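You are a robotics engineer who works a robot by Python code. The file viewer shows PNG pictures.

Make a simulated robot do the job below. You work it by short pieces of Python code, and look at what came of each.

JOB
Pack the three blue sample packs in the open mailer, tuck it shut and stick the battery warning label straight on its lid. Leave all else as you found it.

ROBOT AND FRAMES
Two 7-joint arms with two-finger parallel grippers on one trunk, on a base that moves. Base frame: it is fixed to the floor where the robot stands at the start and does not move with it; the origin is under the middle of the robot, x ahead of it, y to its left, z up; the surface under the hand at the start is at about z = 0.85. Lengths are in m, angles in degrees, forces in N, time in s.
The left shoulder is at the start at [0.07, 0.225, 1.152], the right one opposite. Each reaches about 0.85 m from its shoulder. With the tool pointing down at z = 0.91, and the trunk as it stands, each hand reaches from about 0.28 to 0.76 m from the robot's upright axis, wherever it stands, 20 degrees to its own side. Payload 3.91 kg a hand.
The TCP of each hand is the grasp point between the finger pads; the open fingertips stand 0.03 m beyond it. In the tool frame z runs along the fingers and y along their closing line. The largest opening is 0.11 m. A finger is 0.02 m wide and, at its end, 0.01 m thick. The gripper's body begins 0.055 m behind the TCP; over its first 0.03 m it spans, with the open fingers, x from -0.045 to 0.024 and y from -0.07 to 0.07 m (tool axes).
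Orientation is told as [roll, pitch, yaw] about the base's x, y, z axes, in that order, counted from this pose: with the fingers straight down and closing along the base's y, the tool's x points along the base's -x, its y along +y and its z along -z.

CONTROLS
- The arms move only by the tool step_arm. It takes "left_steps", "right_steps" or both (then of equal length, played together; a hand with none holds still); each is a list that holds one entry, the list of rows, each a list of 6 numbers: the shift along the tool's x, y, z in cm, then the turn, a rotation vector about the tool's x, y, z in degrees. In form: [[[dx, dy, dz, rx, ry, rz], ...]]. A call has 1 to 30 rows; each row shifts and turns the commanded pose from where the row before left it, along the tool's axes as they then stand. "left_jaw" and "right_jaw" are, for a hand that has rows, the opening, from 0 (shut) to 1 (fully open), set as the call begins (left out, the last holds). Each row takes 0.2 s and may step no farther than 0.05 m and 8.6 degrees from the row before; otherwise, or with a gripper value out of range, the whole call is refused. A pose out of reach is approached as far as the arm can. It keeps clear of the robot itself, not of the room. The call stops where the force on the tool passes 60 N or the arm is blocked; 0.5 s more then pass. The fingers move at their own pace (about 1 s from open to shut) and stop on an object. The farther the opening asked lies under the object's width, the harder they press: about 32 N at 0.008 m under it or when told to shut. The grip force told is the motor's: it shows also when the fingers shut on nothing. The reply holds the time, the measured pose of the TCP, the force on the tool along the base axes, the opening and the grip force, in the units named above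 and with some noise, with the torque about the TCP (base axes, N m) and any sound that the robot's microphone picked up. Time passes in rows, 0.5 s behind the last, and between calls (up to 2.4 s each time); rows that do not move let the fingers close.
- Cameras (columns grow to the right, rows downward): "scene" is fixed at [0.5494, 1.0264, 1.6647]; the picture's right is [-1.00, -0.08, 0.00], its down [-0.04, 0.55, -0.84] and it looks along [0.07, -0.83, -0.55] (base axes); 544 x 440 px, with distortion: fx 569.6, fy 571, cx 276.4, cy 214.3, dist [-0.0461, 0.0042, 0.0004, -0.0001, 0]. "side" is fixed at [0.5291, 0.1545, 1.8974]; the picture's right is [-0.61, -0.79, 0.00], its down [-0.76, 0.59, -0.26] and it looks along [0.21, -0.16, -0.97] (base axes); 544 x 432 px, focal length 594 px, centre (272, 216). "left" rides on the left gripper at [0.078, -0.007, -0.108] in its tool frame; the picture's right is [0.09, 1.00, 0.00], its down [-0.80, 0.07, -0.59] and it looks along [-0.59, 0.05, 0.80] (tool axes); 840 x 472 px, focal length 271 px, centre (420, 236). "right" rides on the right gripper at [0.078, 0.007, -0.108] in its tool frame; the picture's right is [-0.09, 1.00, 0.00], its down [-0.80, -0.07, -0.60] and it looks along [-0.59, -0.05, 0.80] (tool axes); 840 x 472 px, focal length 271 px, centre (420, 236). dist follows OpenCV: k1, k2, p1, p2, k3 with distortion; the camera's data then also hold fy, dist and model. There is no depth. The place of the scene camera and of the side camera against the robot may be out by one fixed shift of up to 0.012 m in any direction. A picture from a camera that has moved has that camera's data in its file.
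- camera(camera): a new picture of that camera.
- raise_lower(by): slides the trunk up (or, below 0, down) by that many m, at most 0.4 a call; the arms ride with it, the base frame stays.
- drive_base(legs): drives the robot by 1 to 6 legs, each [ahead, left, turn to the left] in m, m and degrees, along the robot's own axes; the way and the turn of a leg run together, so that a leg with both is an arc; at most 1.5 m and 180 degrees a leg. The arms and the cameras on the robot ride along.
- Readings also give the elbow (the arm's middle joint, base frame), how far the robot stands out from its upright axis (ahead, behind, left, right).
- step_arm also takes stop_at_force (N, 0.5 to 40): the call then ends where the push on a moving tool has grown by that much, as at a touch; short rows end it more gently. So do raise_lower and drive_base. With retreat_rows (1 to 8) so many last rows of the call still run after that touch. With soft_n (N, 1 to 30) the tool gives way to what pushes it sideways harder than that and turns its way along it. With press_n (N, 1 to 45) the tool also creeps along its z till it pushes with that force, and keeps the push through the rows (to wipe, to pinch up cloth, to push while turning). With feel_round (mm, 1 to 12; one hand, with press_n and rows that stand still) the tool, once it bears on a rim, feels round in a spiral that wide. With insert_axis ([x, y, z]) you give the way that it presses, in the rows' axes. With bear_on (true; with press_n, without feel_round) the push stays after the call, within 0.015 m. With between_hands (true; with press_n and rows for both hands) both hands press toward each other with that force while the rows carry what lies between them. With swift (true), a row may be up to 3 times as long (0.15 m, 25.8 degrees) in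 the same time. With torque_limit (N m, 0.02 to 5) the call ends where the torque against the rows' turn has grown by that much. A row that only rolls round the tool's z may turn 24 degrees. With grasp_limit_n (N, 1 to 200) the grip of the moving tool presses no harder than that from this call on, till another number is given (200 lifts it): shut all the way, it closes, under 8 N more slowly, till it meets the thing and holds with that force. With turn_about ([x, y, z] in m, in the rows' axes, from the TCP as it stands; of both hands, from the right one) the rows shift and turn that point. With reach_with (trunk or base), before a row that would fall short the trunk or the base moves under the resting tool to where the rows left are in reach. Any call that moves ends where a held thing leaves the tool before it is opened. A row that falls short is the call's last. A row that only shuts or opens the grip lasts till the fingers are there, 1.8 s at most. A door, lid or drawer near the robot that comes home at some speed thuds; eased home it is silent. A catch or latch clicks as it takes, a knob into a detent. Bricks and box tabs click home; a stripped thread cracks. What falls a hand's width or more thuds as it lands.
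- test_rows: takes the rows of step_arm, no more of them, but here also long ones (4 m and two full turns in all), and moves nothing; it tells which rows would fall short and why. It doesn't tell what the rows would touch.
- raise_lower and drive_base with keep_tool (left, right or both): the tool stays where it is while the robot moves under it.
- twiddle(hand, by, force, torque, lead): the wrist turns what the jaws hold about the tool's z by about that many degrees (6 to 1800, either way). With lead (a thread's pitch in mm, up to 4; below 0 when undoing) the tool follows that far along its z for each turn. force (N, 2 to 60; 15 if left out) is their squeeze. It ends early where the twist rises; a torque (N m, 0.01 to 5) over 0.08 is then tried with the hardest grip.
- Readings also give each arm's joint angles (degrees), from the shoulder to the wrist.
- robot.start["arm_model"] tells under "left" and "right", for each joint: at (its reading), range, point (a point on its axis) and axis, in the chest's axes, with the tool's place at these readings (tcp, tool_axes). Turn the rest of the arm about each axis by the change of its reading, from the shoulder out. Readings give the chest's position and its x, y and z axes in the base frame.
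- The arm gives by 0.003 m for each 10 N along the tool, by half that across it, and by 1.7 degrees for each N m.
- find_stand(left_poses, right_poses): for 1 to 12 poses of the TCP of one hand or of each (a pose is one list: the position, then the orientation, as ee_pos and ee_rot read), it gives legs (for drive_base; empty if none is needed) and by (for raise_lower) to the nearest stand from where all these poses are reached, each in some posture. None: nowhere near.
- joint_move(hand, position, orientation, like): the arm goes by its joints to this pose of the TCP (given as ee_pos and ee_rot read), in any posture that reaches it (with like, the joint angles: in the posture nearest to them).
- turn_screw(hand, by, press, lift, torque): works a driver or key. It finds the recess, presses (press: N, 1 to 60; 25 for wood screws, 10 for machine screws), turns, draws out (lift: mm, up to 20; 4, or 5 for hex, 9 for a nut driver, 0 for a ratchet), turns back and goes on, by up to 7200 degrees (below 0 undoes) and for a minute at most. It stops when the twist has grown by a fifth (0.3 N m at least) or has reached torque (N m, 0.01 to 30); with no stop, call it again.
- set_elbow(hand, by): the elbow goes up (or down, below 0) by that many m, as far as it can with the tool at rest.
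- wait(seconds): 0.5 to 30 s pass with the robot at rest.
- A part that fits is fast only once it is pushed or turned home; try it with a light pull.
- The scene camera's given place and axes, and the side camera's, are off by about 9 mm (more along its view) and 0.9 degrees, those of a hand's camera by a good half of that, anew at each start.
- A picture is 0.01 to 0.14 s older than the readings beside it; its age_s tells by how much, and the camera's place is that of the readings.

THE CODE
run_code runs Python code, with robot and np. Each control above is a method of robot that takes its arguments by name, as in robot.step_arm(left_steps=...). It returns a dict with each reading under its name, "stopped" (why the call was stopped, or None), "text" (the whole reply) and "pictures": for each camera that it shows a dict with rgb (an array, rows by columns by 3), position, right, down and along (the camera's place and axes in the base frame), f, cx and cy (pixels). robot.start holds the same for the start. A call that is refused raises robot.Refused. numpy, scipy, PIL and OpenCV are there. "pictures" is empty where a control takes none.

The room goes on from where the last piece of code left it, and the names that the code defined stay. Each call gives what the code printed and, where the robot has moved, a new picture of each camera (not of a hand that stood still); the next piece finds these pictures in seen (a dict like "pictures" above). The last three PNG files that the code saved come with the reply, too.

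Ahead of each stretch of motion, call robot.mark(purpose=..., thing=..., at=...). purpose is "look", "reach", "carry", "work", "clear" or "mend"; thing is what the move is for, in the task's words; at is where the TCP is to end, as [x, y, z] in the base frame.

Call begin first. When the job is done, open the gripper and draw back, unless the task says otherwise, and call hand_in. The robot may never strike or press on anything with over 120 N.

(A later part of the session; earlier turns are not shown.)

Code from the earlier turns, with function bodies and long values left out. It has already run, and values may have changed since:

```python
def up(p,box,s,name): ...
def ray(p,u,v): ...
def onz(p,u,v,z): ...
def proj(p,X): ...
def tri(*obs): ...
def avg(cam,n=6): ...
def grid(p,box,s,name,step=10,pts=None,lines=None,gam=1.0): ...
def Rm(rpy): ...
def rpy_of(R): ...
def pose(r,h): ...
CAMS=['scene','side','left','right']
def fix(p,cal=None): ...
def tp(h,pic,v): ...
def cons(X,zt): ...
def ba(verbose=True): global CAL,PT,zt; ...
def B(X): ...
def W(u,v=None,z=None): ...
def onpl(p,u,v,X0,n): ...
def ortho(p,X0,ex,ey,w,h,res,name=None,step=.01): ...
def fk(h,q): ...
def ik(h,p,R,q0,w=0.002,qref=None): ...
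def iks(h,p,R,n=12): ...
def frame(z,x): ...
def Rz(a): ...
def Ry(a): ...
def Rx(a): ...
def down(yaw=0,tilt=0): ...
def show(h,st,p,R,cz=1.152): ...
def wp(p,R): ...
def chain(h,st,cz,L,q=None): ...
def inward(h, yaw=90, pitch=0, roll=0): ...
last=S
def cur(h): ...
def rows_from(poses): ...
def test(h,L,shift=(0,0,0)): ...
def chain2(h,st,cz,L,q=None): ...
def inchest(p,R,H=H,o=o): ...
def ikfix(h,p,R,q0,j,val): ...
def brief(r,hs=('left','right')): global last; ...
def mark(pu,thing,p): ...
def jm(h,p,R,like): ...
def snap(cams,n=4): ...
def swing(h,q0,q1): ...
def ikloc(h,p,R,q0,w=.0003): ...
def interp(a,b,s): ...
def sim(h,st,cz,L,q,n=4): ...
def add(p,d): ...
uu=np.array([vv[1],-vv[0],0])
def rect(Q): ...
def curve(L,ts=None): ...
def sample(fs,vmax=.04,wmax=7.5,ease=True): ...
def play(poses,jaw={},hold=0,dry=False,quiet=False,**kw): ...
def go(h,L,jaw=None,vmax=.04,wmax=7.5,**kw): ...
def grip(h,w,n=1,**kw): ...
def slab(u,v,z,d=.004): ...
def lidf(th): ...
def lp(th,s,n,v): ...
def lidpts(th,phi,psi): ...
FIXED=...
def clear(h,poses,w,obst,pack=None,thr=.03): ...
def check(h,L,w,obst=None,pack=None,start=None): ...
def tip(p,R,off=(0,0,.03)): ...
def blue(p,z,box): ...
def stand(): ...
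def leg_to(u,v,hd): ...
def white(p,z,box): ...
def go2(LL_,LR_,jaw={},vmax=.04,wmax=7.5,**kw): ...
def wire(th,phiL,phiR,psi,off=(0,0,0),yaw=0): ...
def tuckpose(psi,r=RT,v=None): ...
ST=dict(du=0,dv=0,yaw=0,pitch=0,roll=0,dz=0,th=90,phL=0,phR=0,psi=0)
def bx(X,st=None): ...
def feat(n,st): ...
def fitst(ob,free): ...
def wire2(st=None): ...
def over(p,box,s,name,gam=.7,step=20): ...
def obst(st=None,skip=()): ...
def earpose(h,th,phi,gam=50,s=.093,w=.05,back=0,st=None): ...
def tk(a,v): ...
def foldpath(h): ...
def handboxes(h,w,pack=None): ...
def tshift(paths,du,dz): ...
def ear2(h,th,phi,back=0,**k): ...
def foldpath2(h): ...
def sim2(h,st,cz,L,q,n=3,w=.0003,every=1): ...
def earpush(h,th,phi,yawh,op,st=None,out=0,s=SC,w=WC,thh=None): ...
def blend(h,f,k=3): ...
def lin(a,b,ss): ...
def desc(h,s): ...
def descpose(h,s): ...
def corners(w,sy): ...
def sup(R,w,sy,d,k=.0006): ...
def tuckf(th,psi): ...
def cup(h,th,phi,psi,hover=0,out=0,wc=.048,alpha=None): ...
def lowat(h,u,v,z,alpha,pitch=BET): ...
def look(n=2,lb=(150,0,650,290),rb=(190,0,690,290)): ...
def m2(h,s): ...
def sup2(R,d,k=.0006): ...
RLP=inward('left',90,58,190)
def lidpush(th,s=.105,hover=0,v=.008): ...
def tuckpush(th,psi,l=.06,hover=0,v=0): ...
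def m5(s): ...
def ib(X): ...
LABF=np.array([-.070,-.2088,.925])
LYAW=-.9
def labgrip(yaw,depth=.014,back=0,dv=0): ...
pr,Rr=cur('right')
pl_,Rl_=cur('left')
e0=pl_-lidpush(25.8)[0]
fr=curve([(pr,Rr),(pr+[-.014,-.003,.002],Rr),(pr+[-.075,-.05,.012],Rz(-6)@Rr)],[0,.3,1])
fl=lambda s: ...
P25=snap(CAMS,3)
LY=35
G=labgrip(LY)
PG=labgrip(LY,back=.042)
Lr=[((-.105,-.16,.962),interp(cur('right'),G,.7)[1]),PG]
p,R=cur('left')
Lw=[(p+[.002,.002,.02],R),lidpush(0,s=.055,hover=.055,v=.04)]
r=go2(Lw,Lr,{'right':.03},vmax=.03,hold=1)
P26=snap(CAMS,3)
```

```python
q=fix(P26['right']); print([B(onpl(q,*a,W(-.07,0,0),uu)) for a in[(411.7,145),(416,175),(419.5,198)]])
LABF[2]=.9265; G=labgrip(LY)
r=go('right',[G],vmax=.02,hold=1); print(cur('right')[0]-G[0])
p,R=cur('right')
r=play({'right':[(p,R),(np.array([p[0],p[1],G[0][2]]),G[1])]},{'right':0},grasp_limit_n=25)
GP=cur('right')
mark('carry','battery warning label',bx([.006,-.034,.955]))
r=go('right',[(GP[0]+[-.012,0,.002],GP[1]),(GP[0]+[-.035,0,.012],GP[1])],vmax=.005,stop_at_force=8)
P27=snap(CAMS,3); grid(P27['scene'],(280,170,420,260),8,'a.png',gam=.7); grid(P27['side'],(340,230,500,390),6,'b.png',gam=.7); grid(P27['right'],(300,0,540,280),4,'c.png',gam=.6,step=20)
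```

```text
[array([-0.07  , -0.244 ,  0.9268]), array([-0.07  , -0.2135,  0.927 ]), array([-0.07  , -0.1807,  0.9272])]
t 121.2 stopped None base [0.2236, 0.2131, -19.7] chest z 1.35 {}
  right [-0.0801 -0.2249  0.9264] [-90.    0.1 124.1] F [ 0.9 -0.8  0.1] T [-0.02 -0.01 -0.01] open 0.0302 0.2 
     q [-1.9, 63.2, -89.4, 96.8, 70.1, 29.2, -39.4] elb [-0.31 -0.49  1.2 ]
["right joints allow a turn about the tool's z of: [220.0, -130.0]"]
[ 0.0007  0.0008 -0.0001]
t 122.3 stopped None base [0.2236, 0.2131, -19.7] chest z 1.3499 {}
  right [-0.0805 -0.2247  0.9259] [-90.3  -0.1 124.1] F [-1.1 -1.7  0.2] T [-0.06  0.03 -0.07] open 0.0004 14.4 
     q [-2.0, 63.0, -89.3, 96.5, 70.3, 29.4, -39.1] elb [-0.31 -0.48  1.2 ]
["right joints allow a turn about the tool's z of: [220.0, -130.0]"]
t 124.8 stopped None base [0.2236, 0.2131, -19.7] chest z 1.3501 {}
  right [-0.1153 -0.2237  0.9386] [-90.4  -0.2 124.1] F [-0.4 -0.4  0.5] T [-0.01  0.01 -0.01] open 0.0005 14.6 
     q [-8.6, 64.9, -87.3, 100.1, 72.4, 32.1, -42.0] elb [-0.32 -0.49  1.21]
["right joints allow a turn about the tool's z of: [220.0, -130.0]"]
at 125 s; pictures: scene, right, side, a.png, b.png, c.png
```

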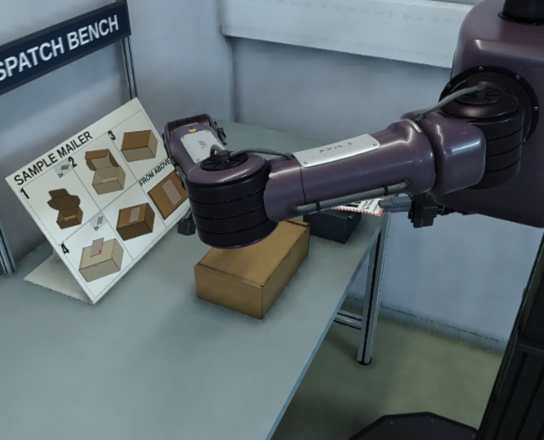

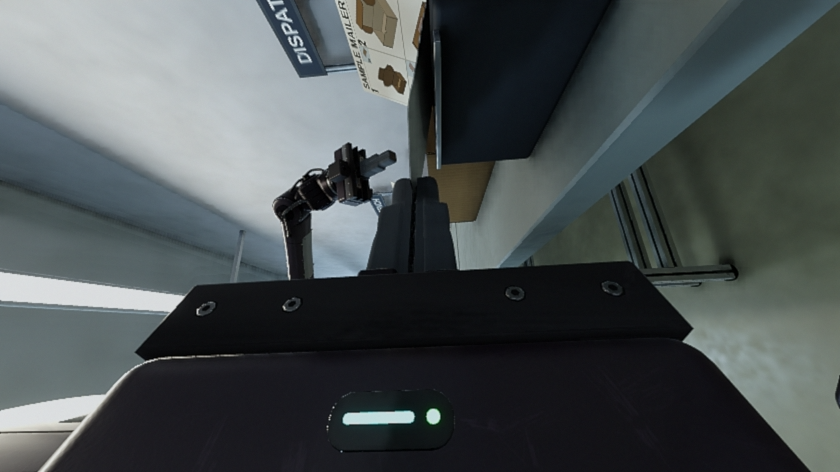

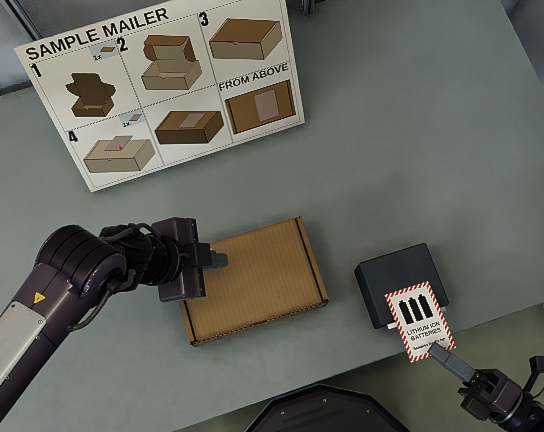

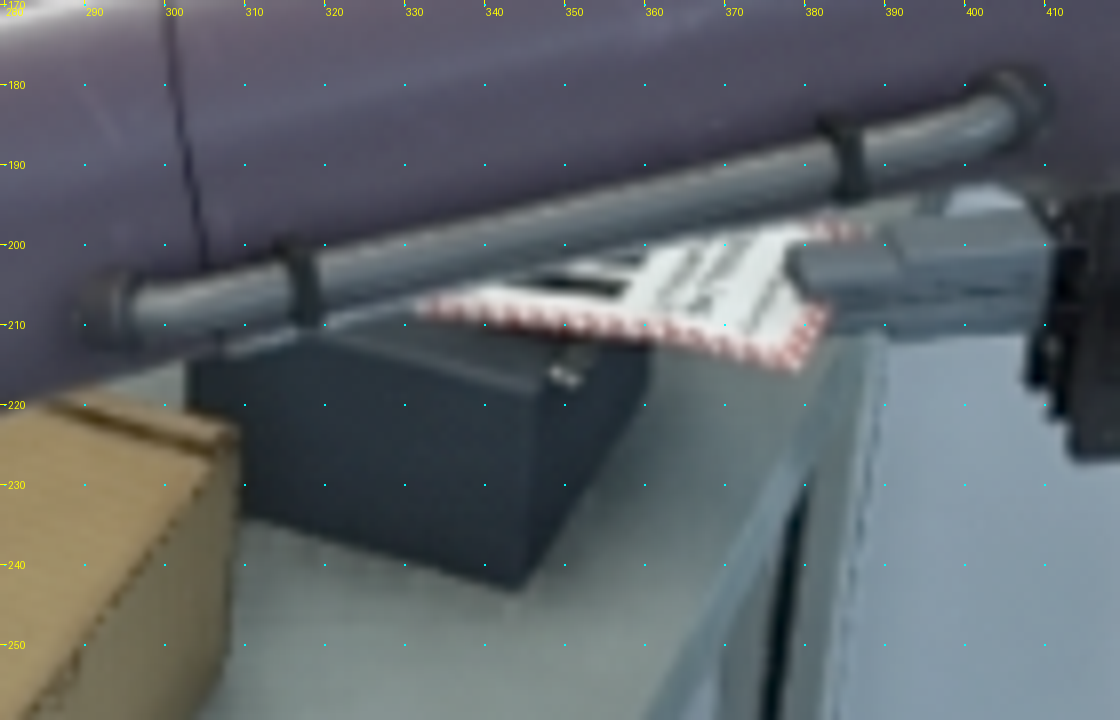

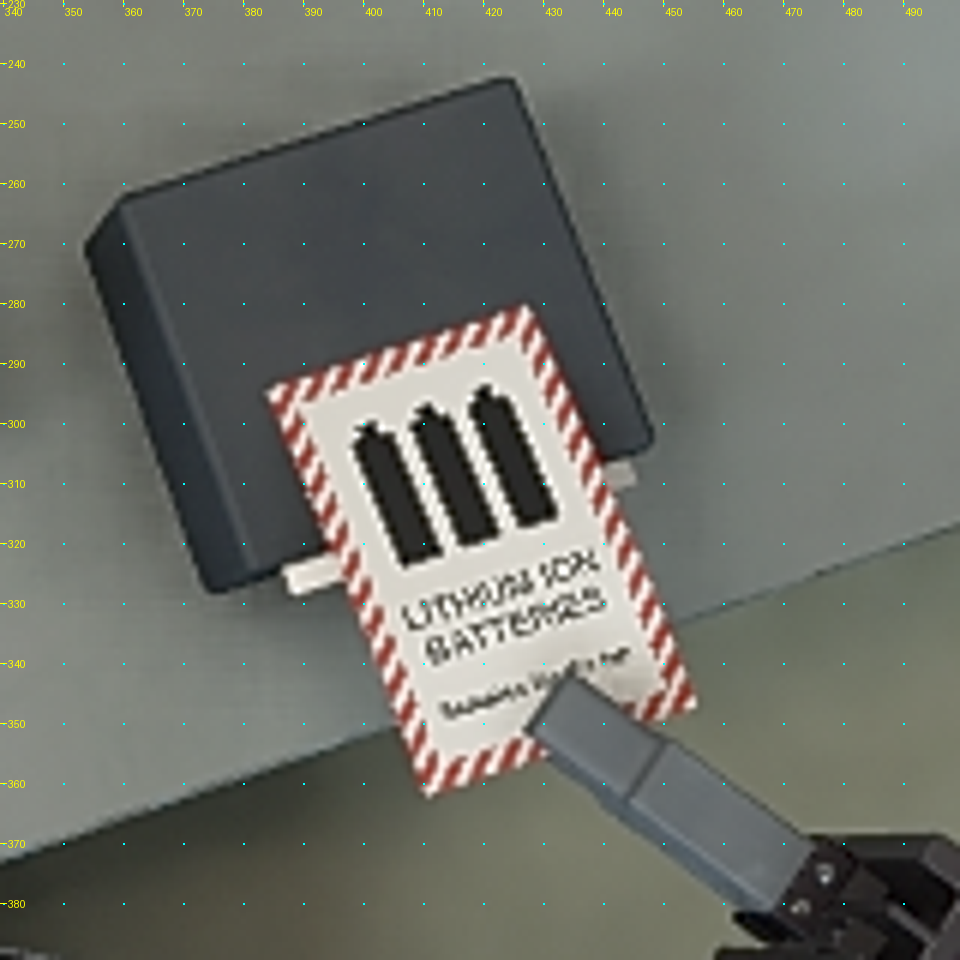

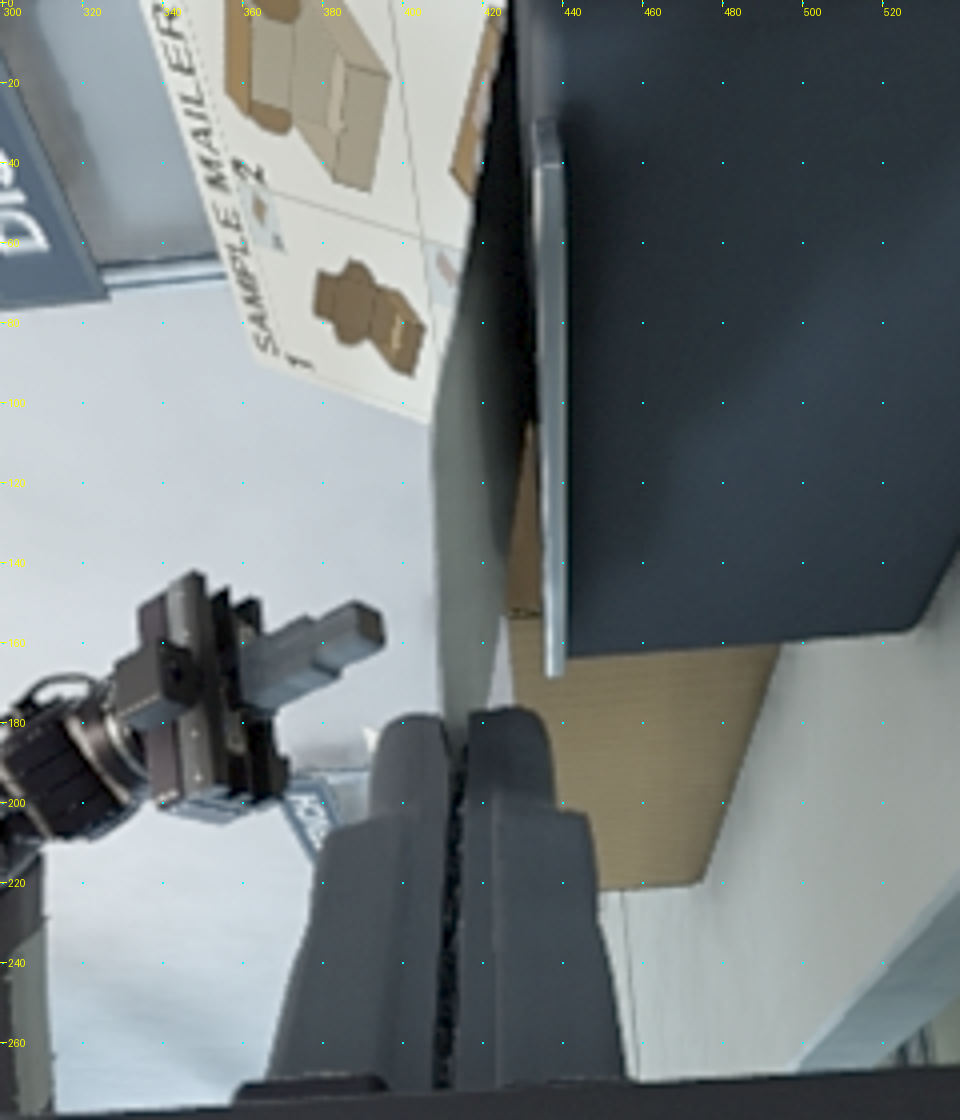

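```python
p,R=cur('right')
r=go('right',[(p+[0,.005,.04],GP[1]),(np.array([-.075,-.15,1.005]),GP[1])],vmax=.022,hold=1)
P28=snap(CAMS,3); grid(P28['left'],(250,150,480,300),6,'a.png',gam=.7); grid(P28['side'],(300,230,460,390),6,'b.png',gam=.7); grid(P28['right'],(340,0,580,280),4,'c.png',gam=.6)
```

```text
t 126.9 stopped None base [0.2236, 0.2131, -19.7] chest z 1.3501 {}
  right [-0.0733 -0.1496  1.0042] [-90.4  -0.1 124.1] F [ 0.7 -0.1  0.1] T [-0.03 -0.    0.01] open 0.0004 14.5 
     q [-3.2, 67.4, -86.3, 119.7, 60.4, 21.2, -57.8] elb [-0.31 -0.49  1.22]
["right joints allow a turn about the tool's z of: [230.0, -110.0]"]
at 127 s; pictures: scene, right, side, a.png, b.png, c.png
```

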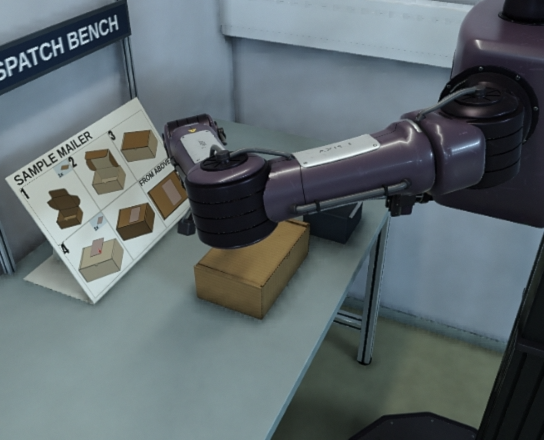

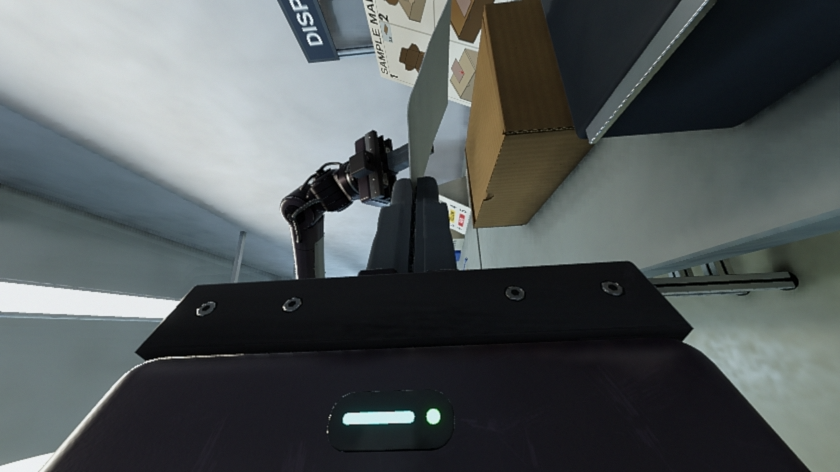

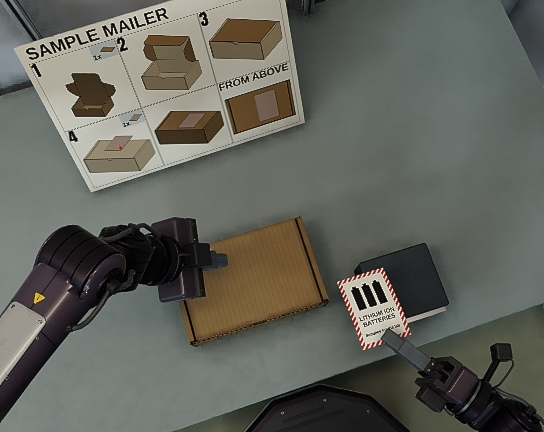

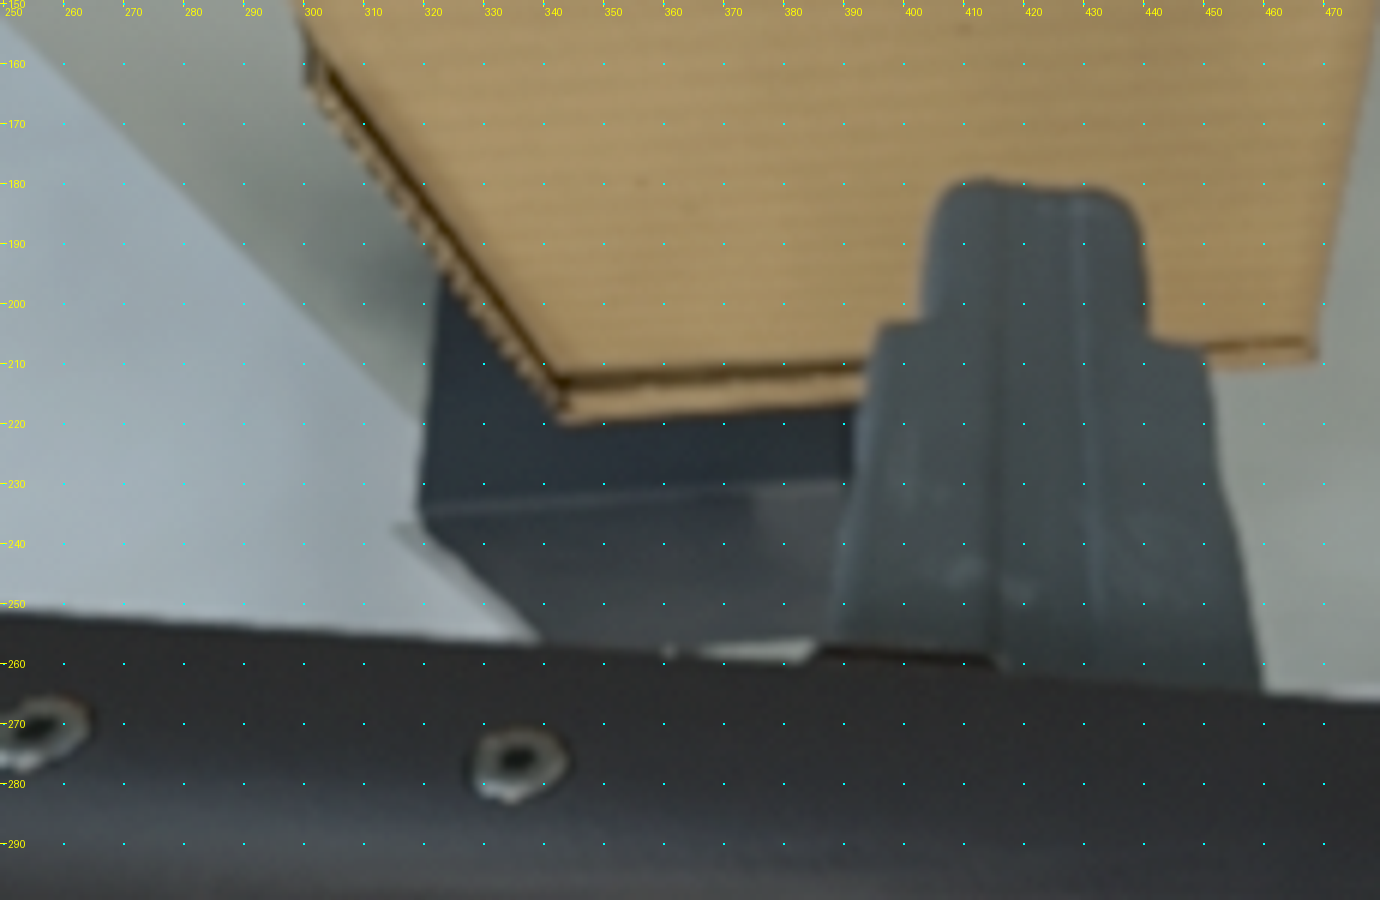

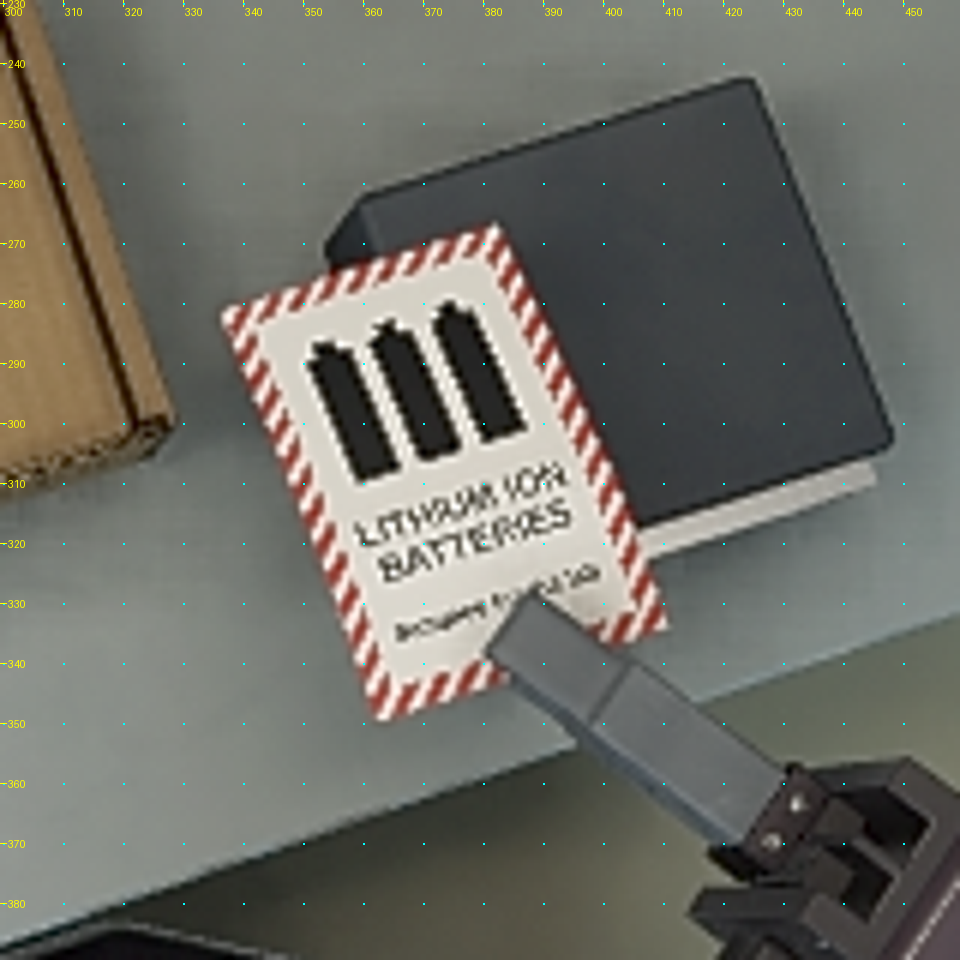

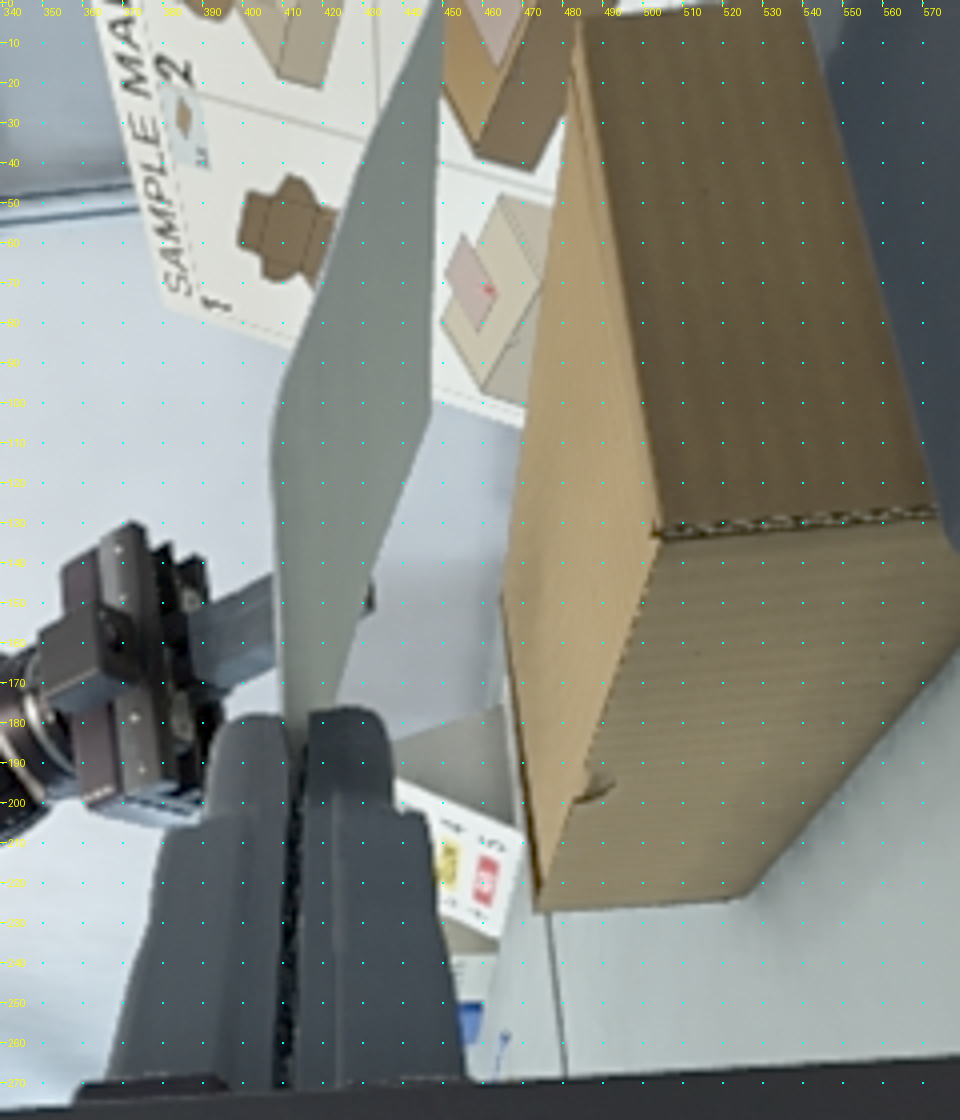

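```python
qd,qr_=fix(P28['side']),fix(P28['right'])
X,e=tri((qd,335.8,281.3),(qr_,446.7,104)); print(B(X),e); zb=X[2]; p,R=cur('right')
Q=np.array([B(onz(qd,*a)) for a in[(335.8,281.3,zb),(382.3,266.5,zb),(410.7,333.5,p[2]),(362.5,349.8,p[2])]]); print(Q,rect(Q))
fitst([(P28['side'],{'btR':(300.7,215.3),'ftL':(189.5,344),'ftR':(328.5,300.8)}),(P25['side'],{'btL':(166.3,255.3)}),(P28['left'],{'ftR':(342.5,220.3),'btR':(469,209.5),'line:ft':(300,164)}),(P28['right'],{'ftR':(504,134.5),'ftL':(472.5,227),'fbR':(574,128.5)}),(P26['scene'],{'btL':(193.3,265.5),'ftL':(262,288.3),'fbL':(261.5,319.5),'bbL':(197,296.5)})],['du','dv','yaw'])
Qb=np.array([B(onz(qd,*a,.935)) for a in[(166.3,255.3),(300.7,215.3),(328.5,300.8),(189.5,344)]]); print(Qb,rect(Qb))
```

```text
[ 0.0466 -0.0948  0.9826] [0.0021, 0.0021]
[[ 0.0482 -0.0963  0.9826]
 [ 0.0471 -0.1732  0.9826]
 [-0.0627 -0.1715  1.0042]
 [-0.0622 -0.0955  1.0042]] (array([-0.0074, -0.1341,  0.9934]), np.float64(-0.6), np.float64(-0.6))
{'du': 0.0314, 'dv': 0.0346, 'yaw': -1.6177, 'pitch': 0, 'roll': 0, 'dz': 0, 'th': 0, 'phL': 90, 'phR': 90, 'psi': 90}
[('si', 'btR', [-0.8, 0.9]), ('si', 'ftL', [-1.7, 0.8]), ('si', 'ftR', [-0.6, 1.2]), ('si', 'btL', [-1.5, 0.5]), ('le', 'ftR', [-1.4, -1.9]), ('le', 'btR', [-1.4, 0.7]), ('le', 'line:ft', [-0.2, 0.0]), ('ri', 'ftR', [2.3, -4.1]), ('ri', 'ftL', [0.8, -0.5]), ('ri', 'fbR', [37.8, -6.9]), ('sc', 'btL', [-0.2, 0.1]), ('sc', 'ftL', [-1.7, -0.1]), ('sc', 'fbL', [-0.8, 0.0]), ('sc', 'bbL', [-0.2, 0.1])]
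[[ 0.1833  0.1477  0.935 ]
 [ 0.1777 -0.0858  0.935 ]
 [ 0.0277 -0.0813  0.935 ]
 [ 0.0331  0.1517  0.935 ]] (array([0.1054, 0.0331, 0.935 ]), np.float64(-1.6), np.float64(-1.3))
at 127 s; pictures: none, as the robot has not moved
```

```python
ST.update(du=.0318,dv=.0330,yaw=-1.45)
pH,RH=cur('right'); LF=np.array([-.0625,-.1336,1.0042])
def labpose(u,v,z,pitch):
    T=Rz(ST['yaw'])@Ry(pitch)@Rz(.65); return bx([u,v+.0007,z])+T@(pH-LF),T@RH
LV=-.0205
Lc=[labpose(-.02,-.065,1.002,2),labpose(.021,LV,.982,5)]
check('right',Lc,0,obst())
mark('carry','battery warning label',labpose(.02,LV,.958,6)[0])
r=go('right',Lc,vmax=.025,hold=1); print(cur('right')[0]-Lc[-1][0])
P29=snap(CAMS,3)
TL=W(bx(np.array([(.1315,LV+.039,.935),(.1315,LV-.038,.935),(.0165,LV-.038,.934),(.0165,LV+.039,.934),(.1315,LV+.039,.935)])))
grid(fix(P29['left']),(250,100,520,280),5,'a.png',gam=.8,lines=[TL]); grid(fix(P29['side']),(190,200,350,350),7,'b.png',gam=.8,lines=[TL]); grid(P29['right'],(340,0,580,280),4,'c.png',gam=.6)
```

```text
{'label': (0.0282, 'body', 9), 'wallF': (0.0237, 'body', 49), 'lid': (0.0274, 'body', 49), 'tuck': (0.0274, 'body', 49)}
8 rows: every row is in reach
t 129.8 stopped None base [0.2236, 0.2131, -19.7] chest z 1.3513 {}
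  right [ 0.0384 -0.0006  0.982 ] [-85.7  -2.4 123.2] F [ 0.5 -0.1 -0.1] T [-0.01  0.01  0.01] open 0.0004 15.0 
     q [10.4, 39.3, -80.3, 107.5, 44.3, -2.1, -62.0] elb [-0.25 -0.4   1.11]
["right joints allow a turn about the tool's z of: [270.0, -120.0]"]
[-0.0029  0.0008 -0.0009]
at 130 s; pictures: scene, right, side, a.png, b.png, c.png
```

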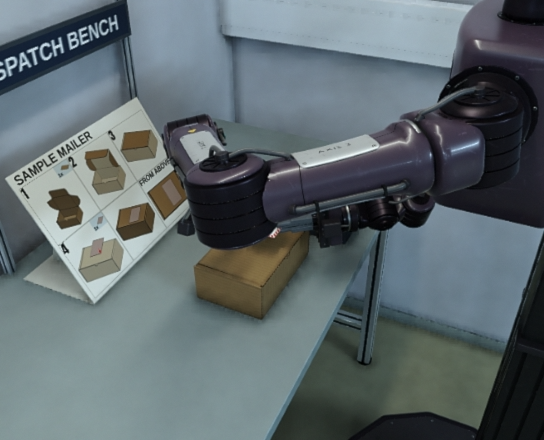

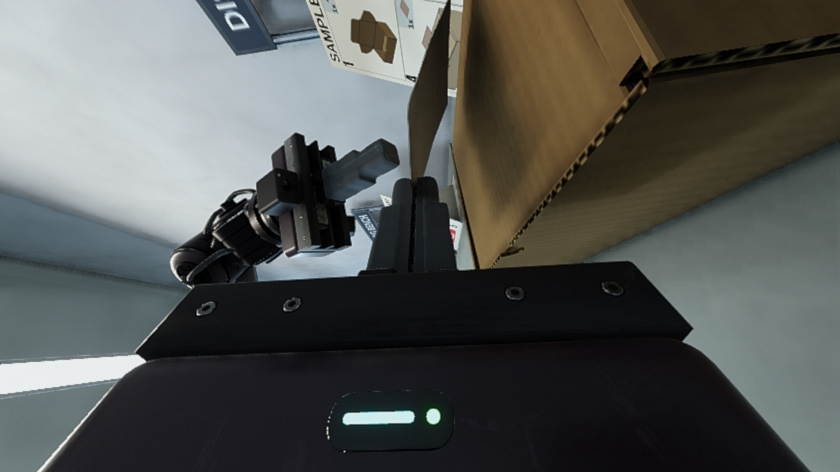

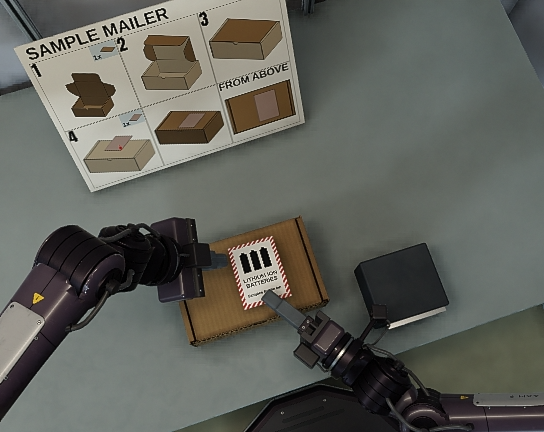

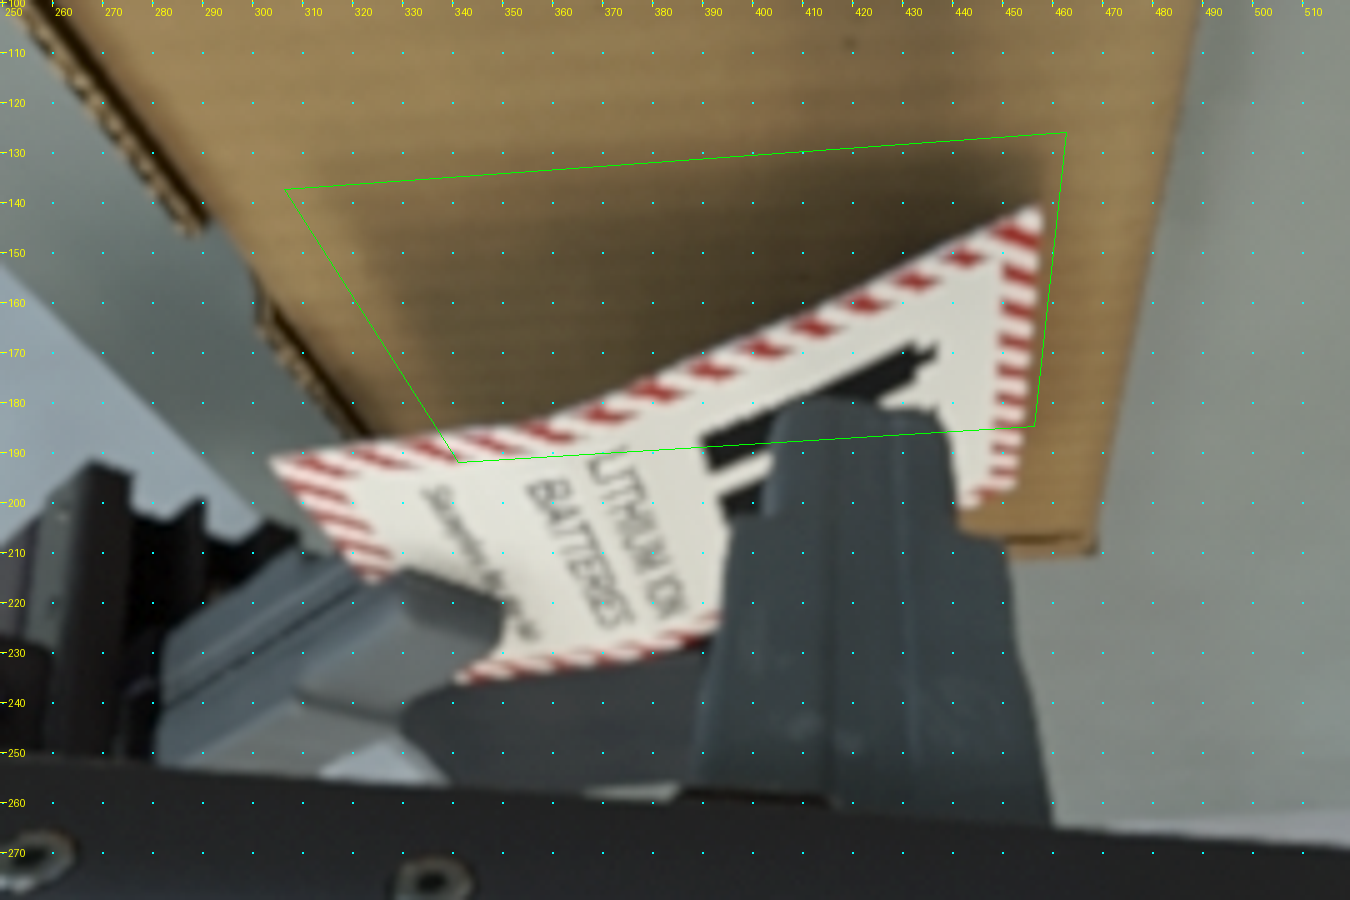

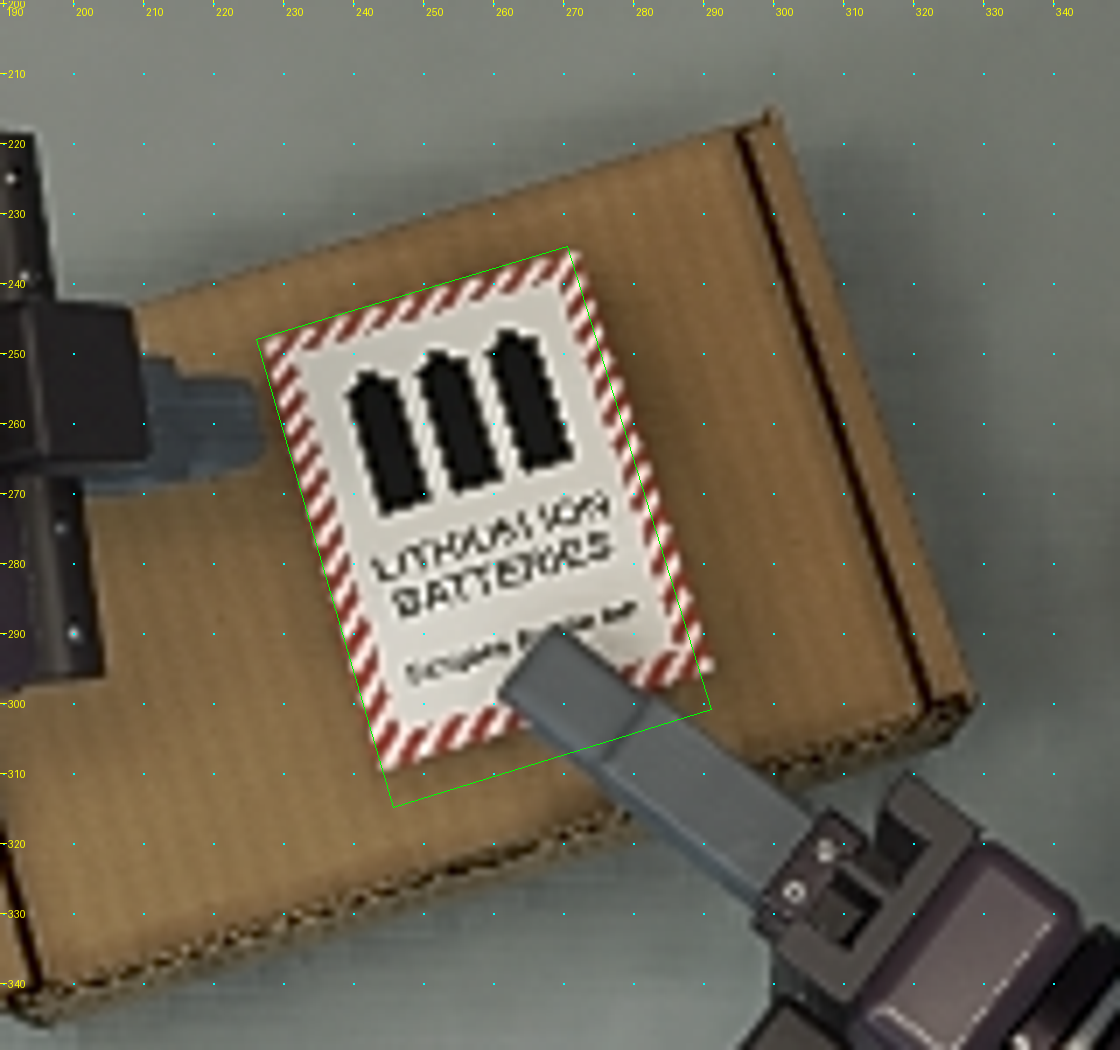

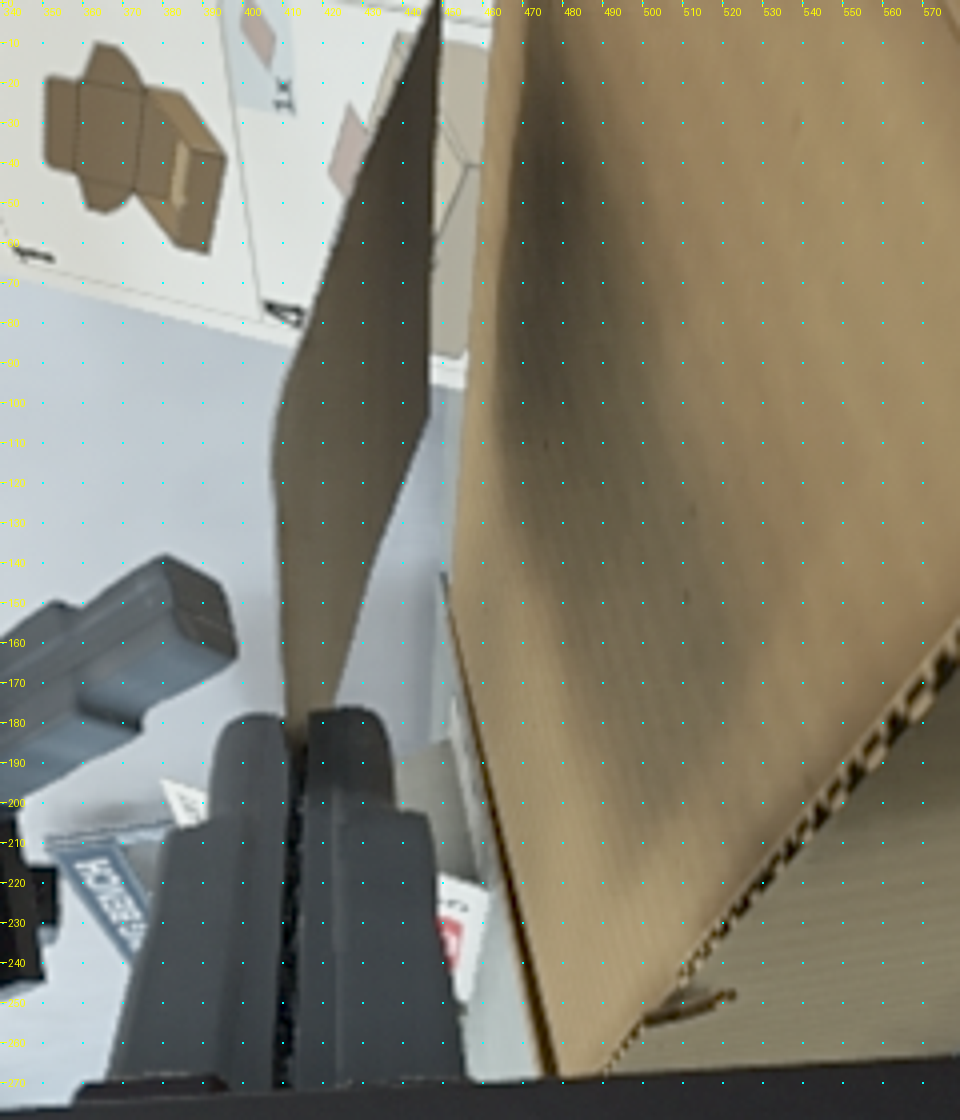

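```python
import inspect
print(cur('left'),cur('right'))
print(LV, ST)
```

```text
(array([0.1335, 0.0781, 1.0209]), array([[ 0.1872,  0.9822, -0.0133],
       [ 0.8365, -0.1665, -0.5221],
       [-0.515 ,  0.0866, -0.8528]])) (array([ 0.0384, -0.0006,  0.982 ]), array([[ 0.5468, -0.0856,  0.8329],
       [-0.8362, -0.0061,  0.5484],
       [-0.0419, -0.9963, -0.0749]]))
-0.0205 {'du': 0.0318, 'dv': 0.033, 'yaw': -1.45, 'pitch': 0, 'roll': 0, 'dz': 0, 'th': 0, 'phL': 90, 'phR': 90, 'psi': 90}
at 130 s; pictures: none, as the robot has not moved
```

```python
S=snap(CAMS,4)
print(CAMS)
grid(fix(S['side']),(140,190,380,400),4,'a.png',lines=[TL] if np.array(TL).ndim==2 else TL,step=20)
grid(fix(S['left']),(0,0,840,472),1.4,'b.png',lines=[TL] if np.array(TL).ndim==2 else TL,step=0)
grid(fix(S['right']),(0,0,840,472),1.4,'c.png',lines=[TL] if np.array(TL).ndim==2 else TL,step=0)
print(pH,LF,RH,RLP)
```

```text
['scene', 'side', 'left', 'right']
[-0.0733 -0.1496  1.0042] [-0.0625 -0.1336  1.0042] [[ 0.5604  0.0048  0.8282]
 [-0.8282  0.0054  0.5604]
 [-0.0017 -1.      0.007 ]] [[ 0.1736  0.9848  0.    ]
 [ 0.8352 -0.1473 -0.5299]
 [-0.5219  0.092  -0.848 ]]
at 130 s; pictures: a.png, b.png, c.png
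```

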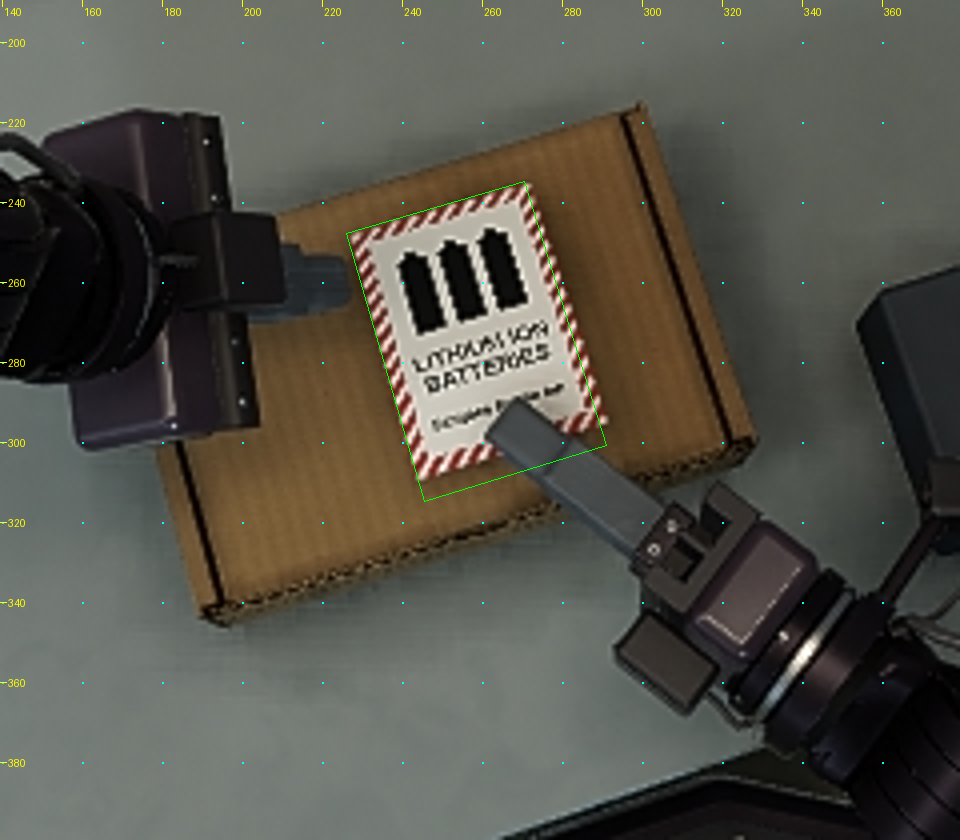

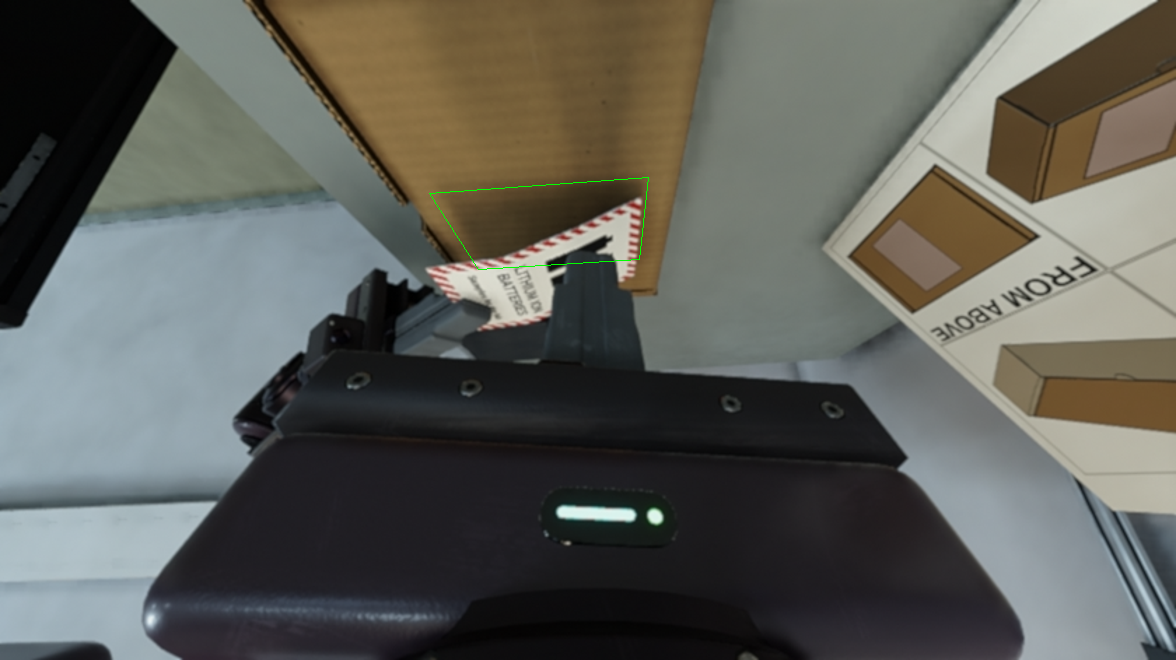

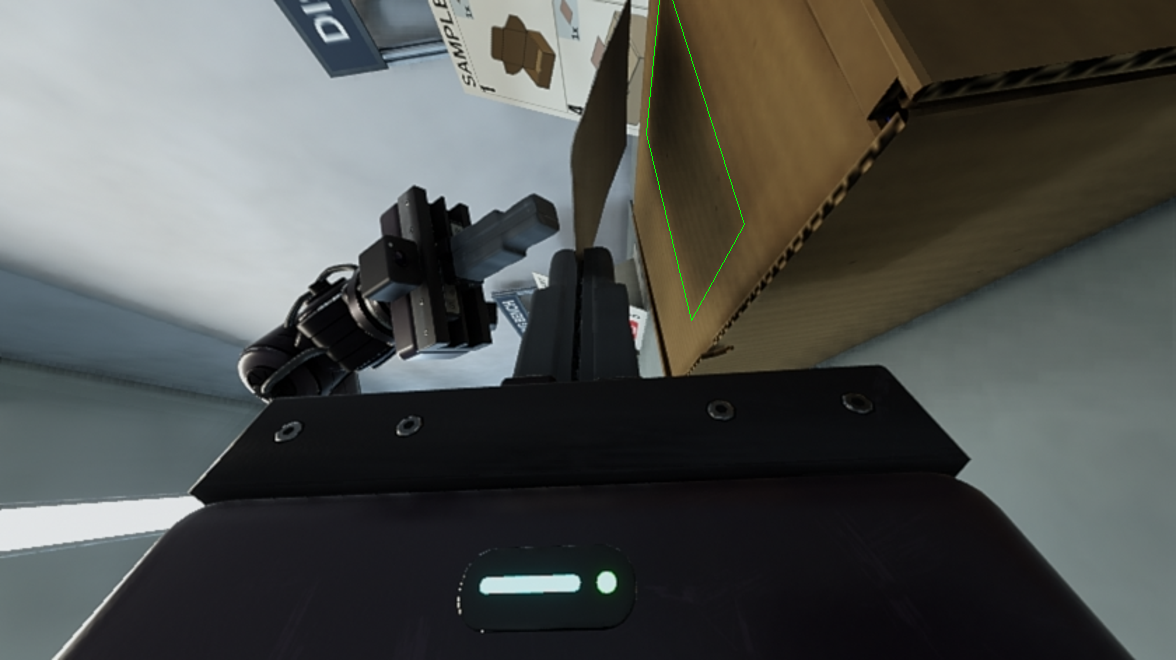

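```python
LR_=[labpose(.020,LV,.958,6)]
LL_=[lidpush(0,s=.036,hover=.035,v=-.005),lidpush(0,s=.031,hover=.014,v=LV)]
check('right',LR_,0.0,obst())
check('left',LL_,0.0,obst())
print(LR_[0][0],LL_[-1][0])
print(handboxes('right',0.012,None))
```

```text
{'wallF': (0.0095, 'fin+', 49), 'lid': (0.0081, 'fin+', 49), 'tuck': (0.0091, 'fin+', 49), 'disp': (0.0139, 'cam', 49), 'label': (0.0142, 'cam', 49)}
2 rows: every row is in reach
{'lid': (0.0153, 'tip-', 49), 'wallB': (0.0229, 'tip+', 49)}
4 rows: every row is in reach
[ 0.0403 -0.0013  0.9591] [0.1538 0.0176 0.9824]
{'body': ((-0.024, -0.054, -0.115), (0.024, 0.054, -0.055)), 'side': ((-0.046, -0.017, -0.098), (-0.02, 0.017, -0.059)), 'wrist': ((-0.036, -0.036, -0.23), (0.036, 0.036, -0.115)), 'cam': ((0.066, -0.011, -0.15), (0.103, 0.024999999999999998, -0.104)), 'arm': ((0.03, -0.001, -0.15), (0.07, 0.015, -0.12)), 'tip+': ((-0.01, 0.006, 0), (0.01, 0.016, 0.03)), 'fin+': ((-0.01, 0.006, -0.055), (0.01, 0.020999999999999998, 0)), 'tip-': ((-0.01, -0.016, 0), (0.01, -0.006, 0.03)), 'fin-': ((-0.01, -0.020999999999999998, -0.055), (0.01, -0.006, 0))}
at 130 s; pictures: scene, side
```

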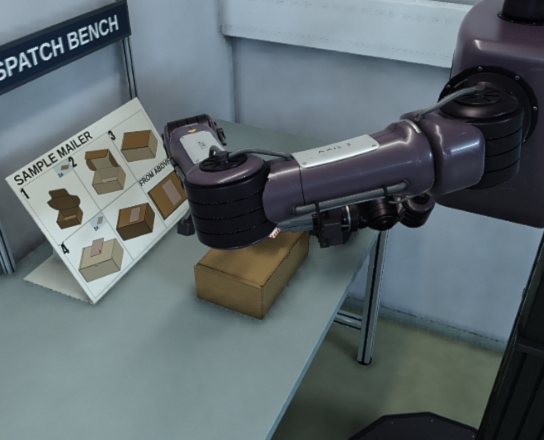

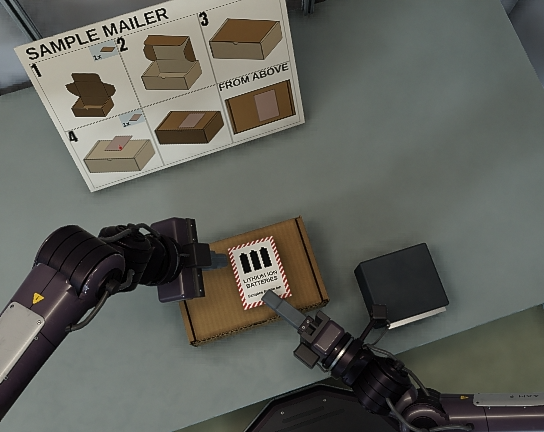

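```python
mark('carry','battery warning label',LR_[-1][0])
r=go2(LL_,LR_,vmax=.015)
S=snap(CAMS,4)
grid(fix(S['side']),(140,190,380,400),4,'a.png',lines=[TL] if np.array(TL).ndim==2 else TL,step=20)
grid(fix(S['left']),(200,60,600,320),3,'b.png',lines=[TL] if np.array(TL).ndim==2 else TL,step=0)
grid(fix(S['right']),(250,0,700,300),2.6,'c.png',lines=[TL] if np.array(TL).ndim==2 else TL,step=0,gam=.7)
```

```text
t 131.8 stopped None base [0.2236, 0.2131, -19.7] chest z 1.3506 {}
  left [0.152  0.0172 0.9844] [   6.7  -31.5 -103.6] F [ 0.6 -0.3  0.7] T [-0.01 -0.    0.03] open 0.0001 16.4 
     q [78.1, 31.3, -98.3, 83.5, -49.4, 11.8, 41.0] elb [-0.04  0.36  1.29]
  right [ 0.0406 -0.0042  0.9592] [-85.9  -3.6 123.2] F [0.  0.5 0.7] T [-0.02  0.02 -0.03] open 0.0004 14.3 
     q [9.7, 37.6, -80.1, 102.6, 44.2, 1.0, -59.2] elb [-0.26 -0.39  1.11]
["left joints allow a turn about the tool's z of: [240.0, -150.0]", "right joints allow a turn about the tool's z of: [270.0, -120.0]"]
at 132 s; pictures: scene, right, left, side, a.png, b.png, c.png
```

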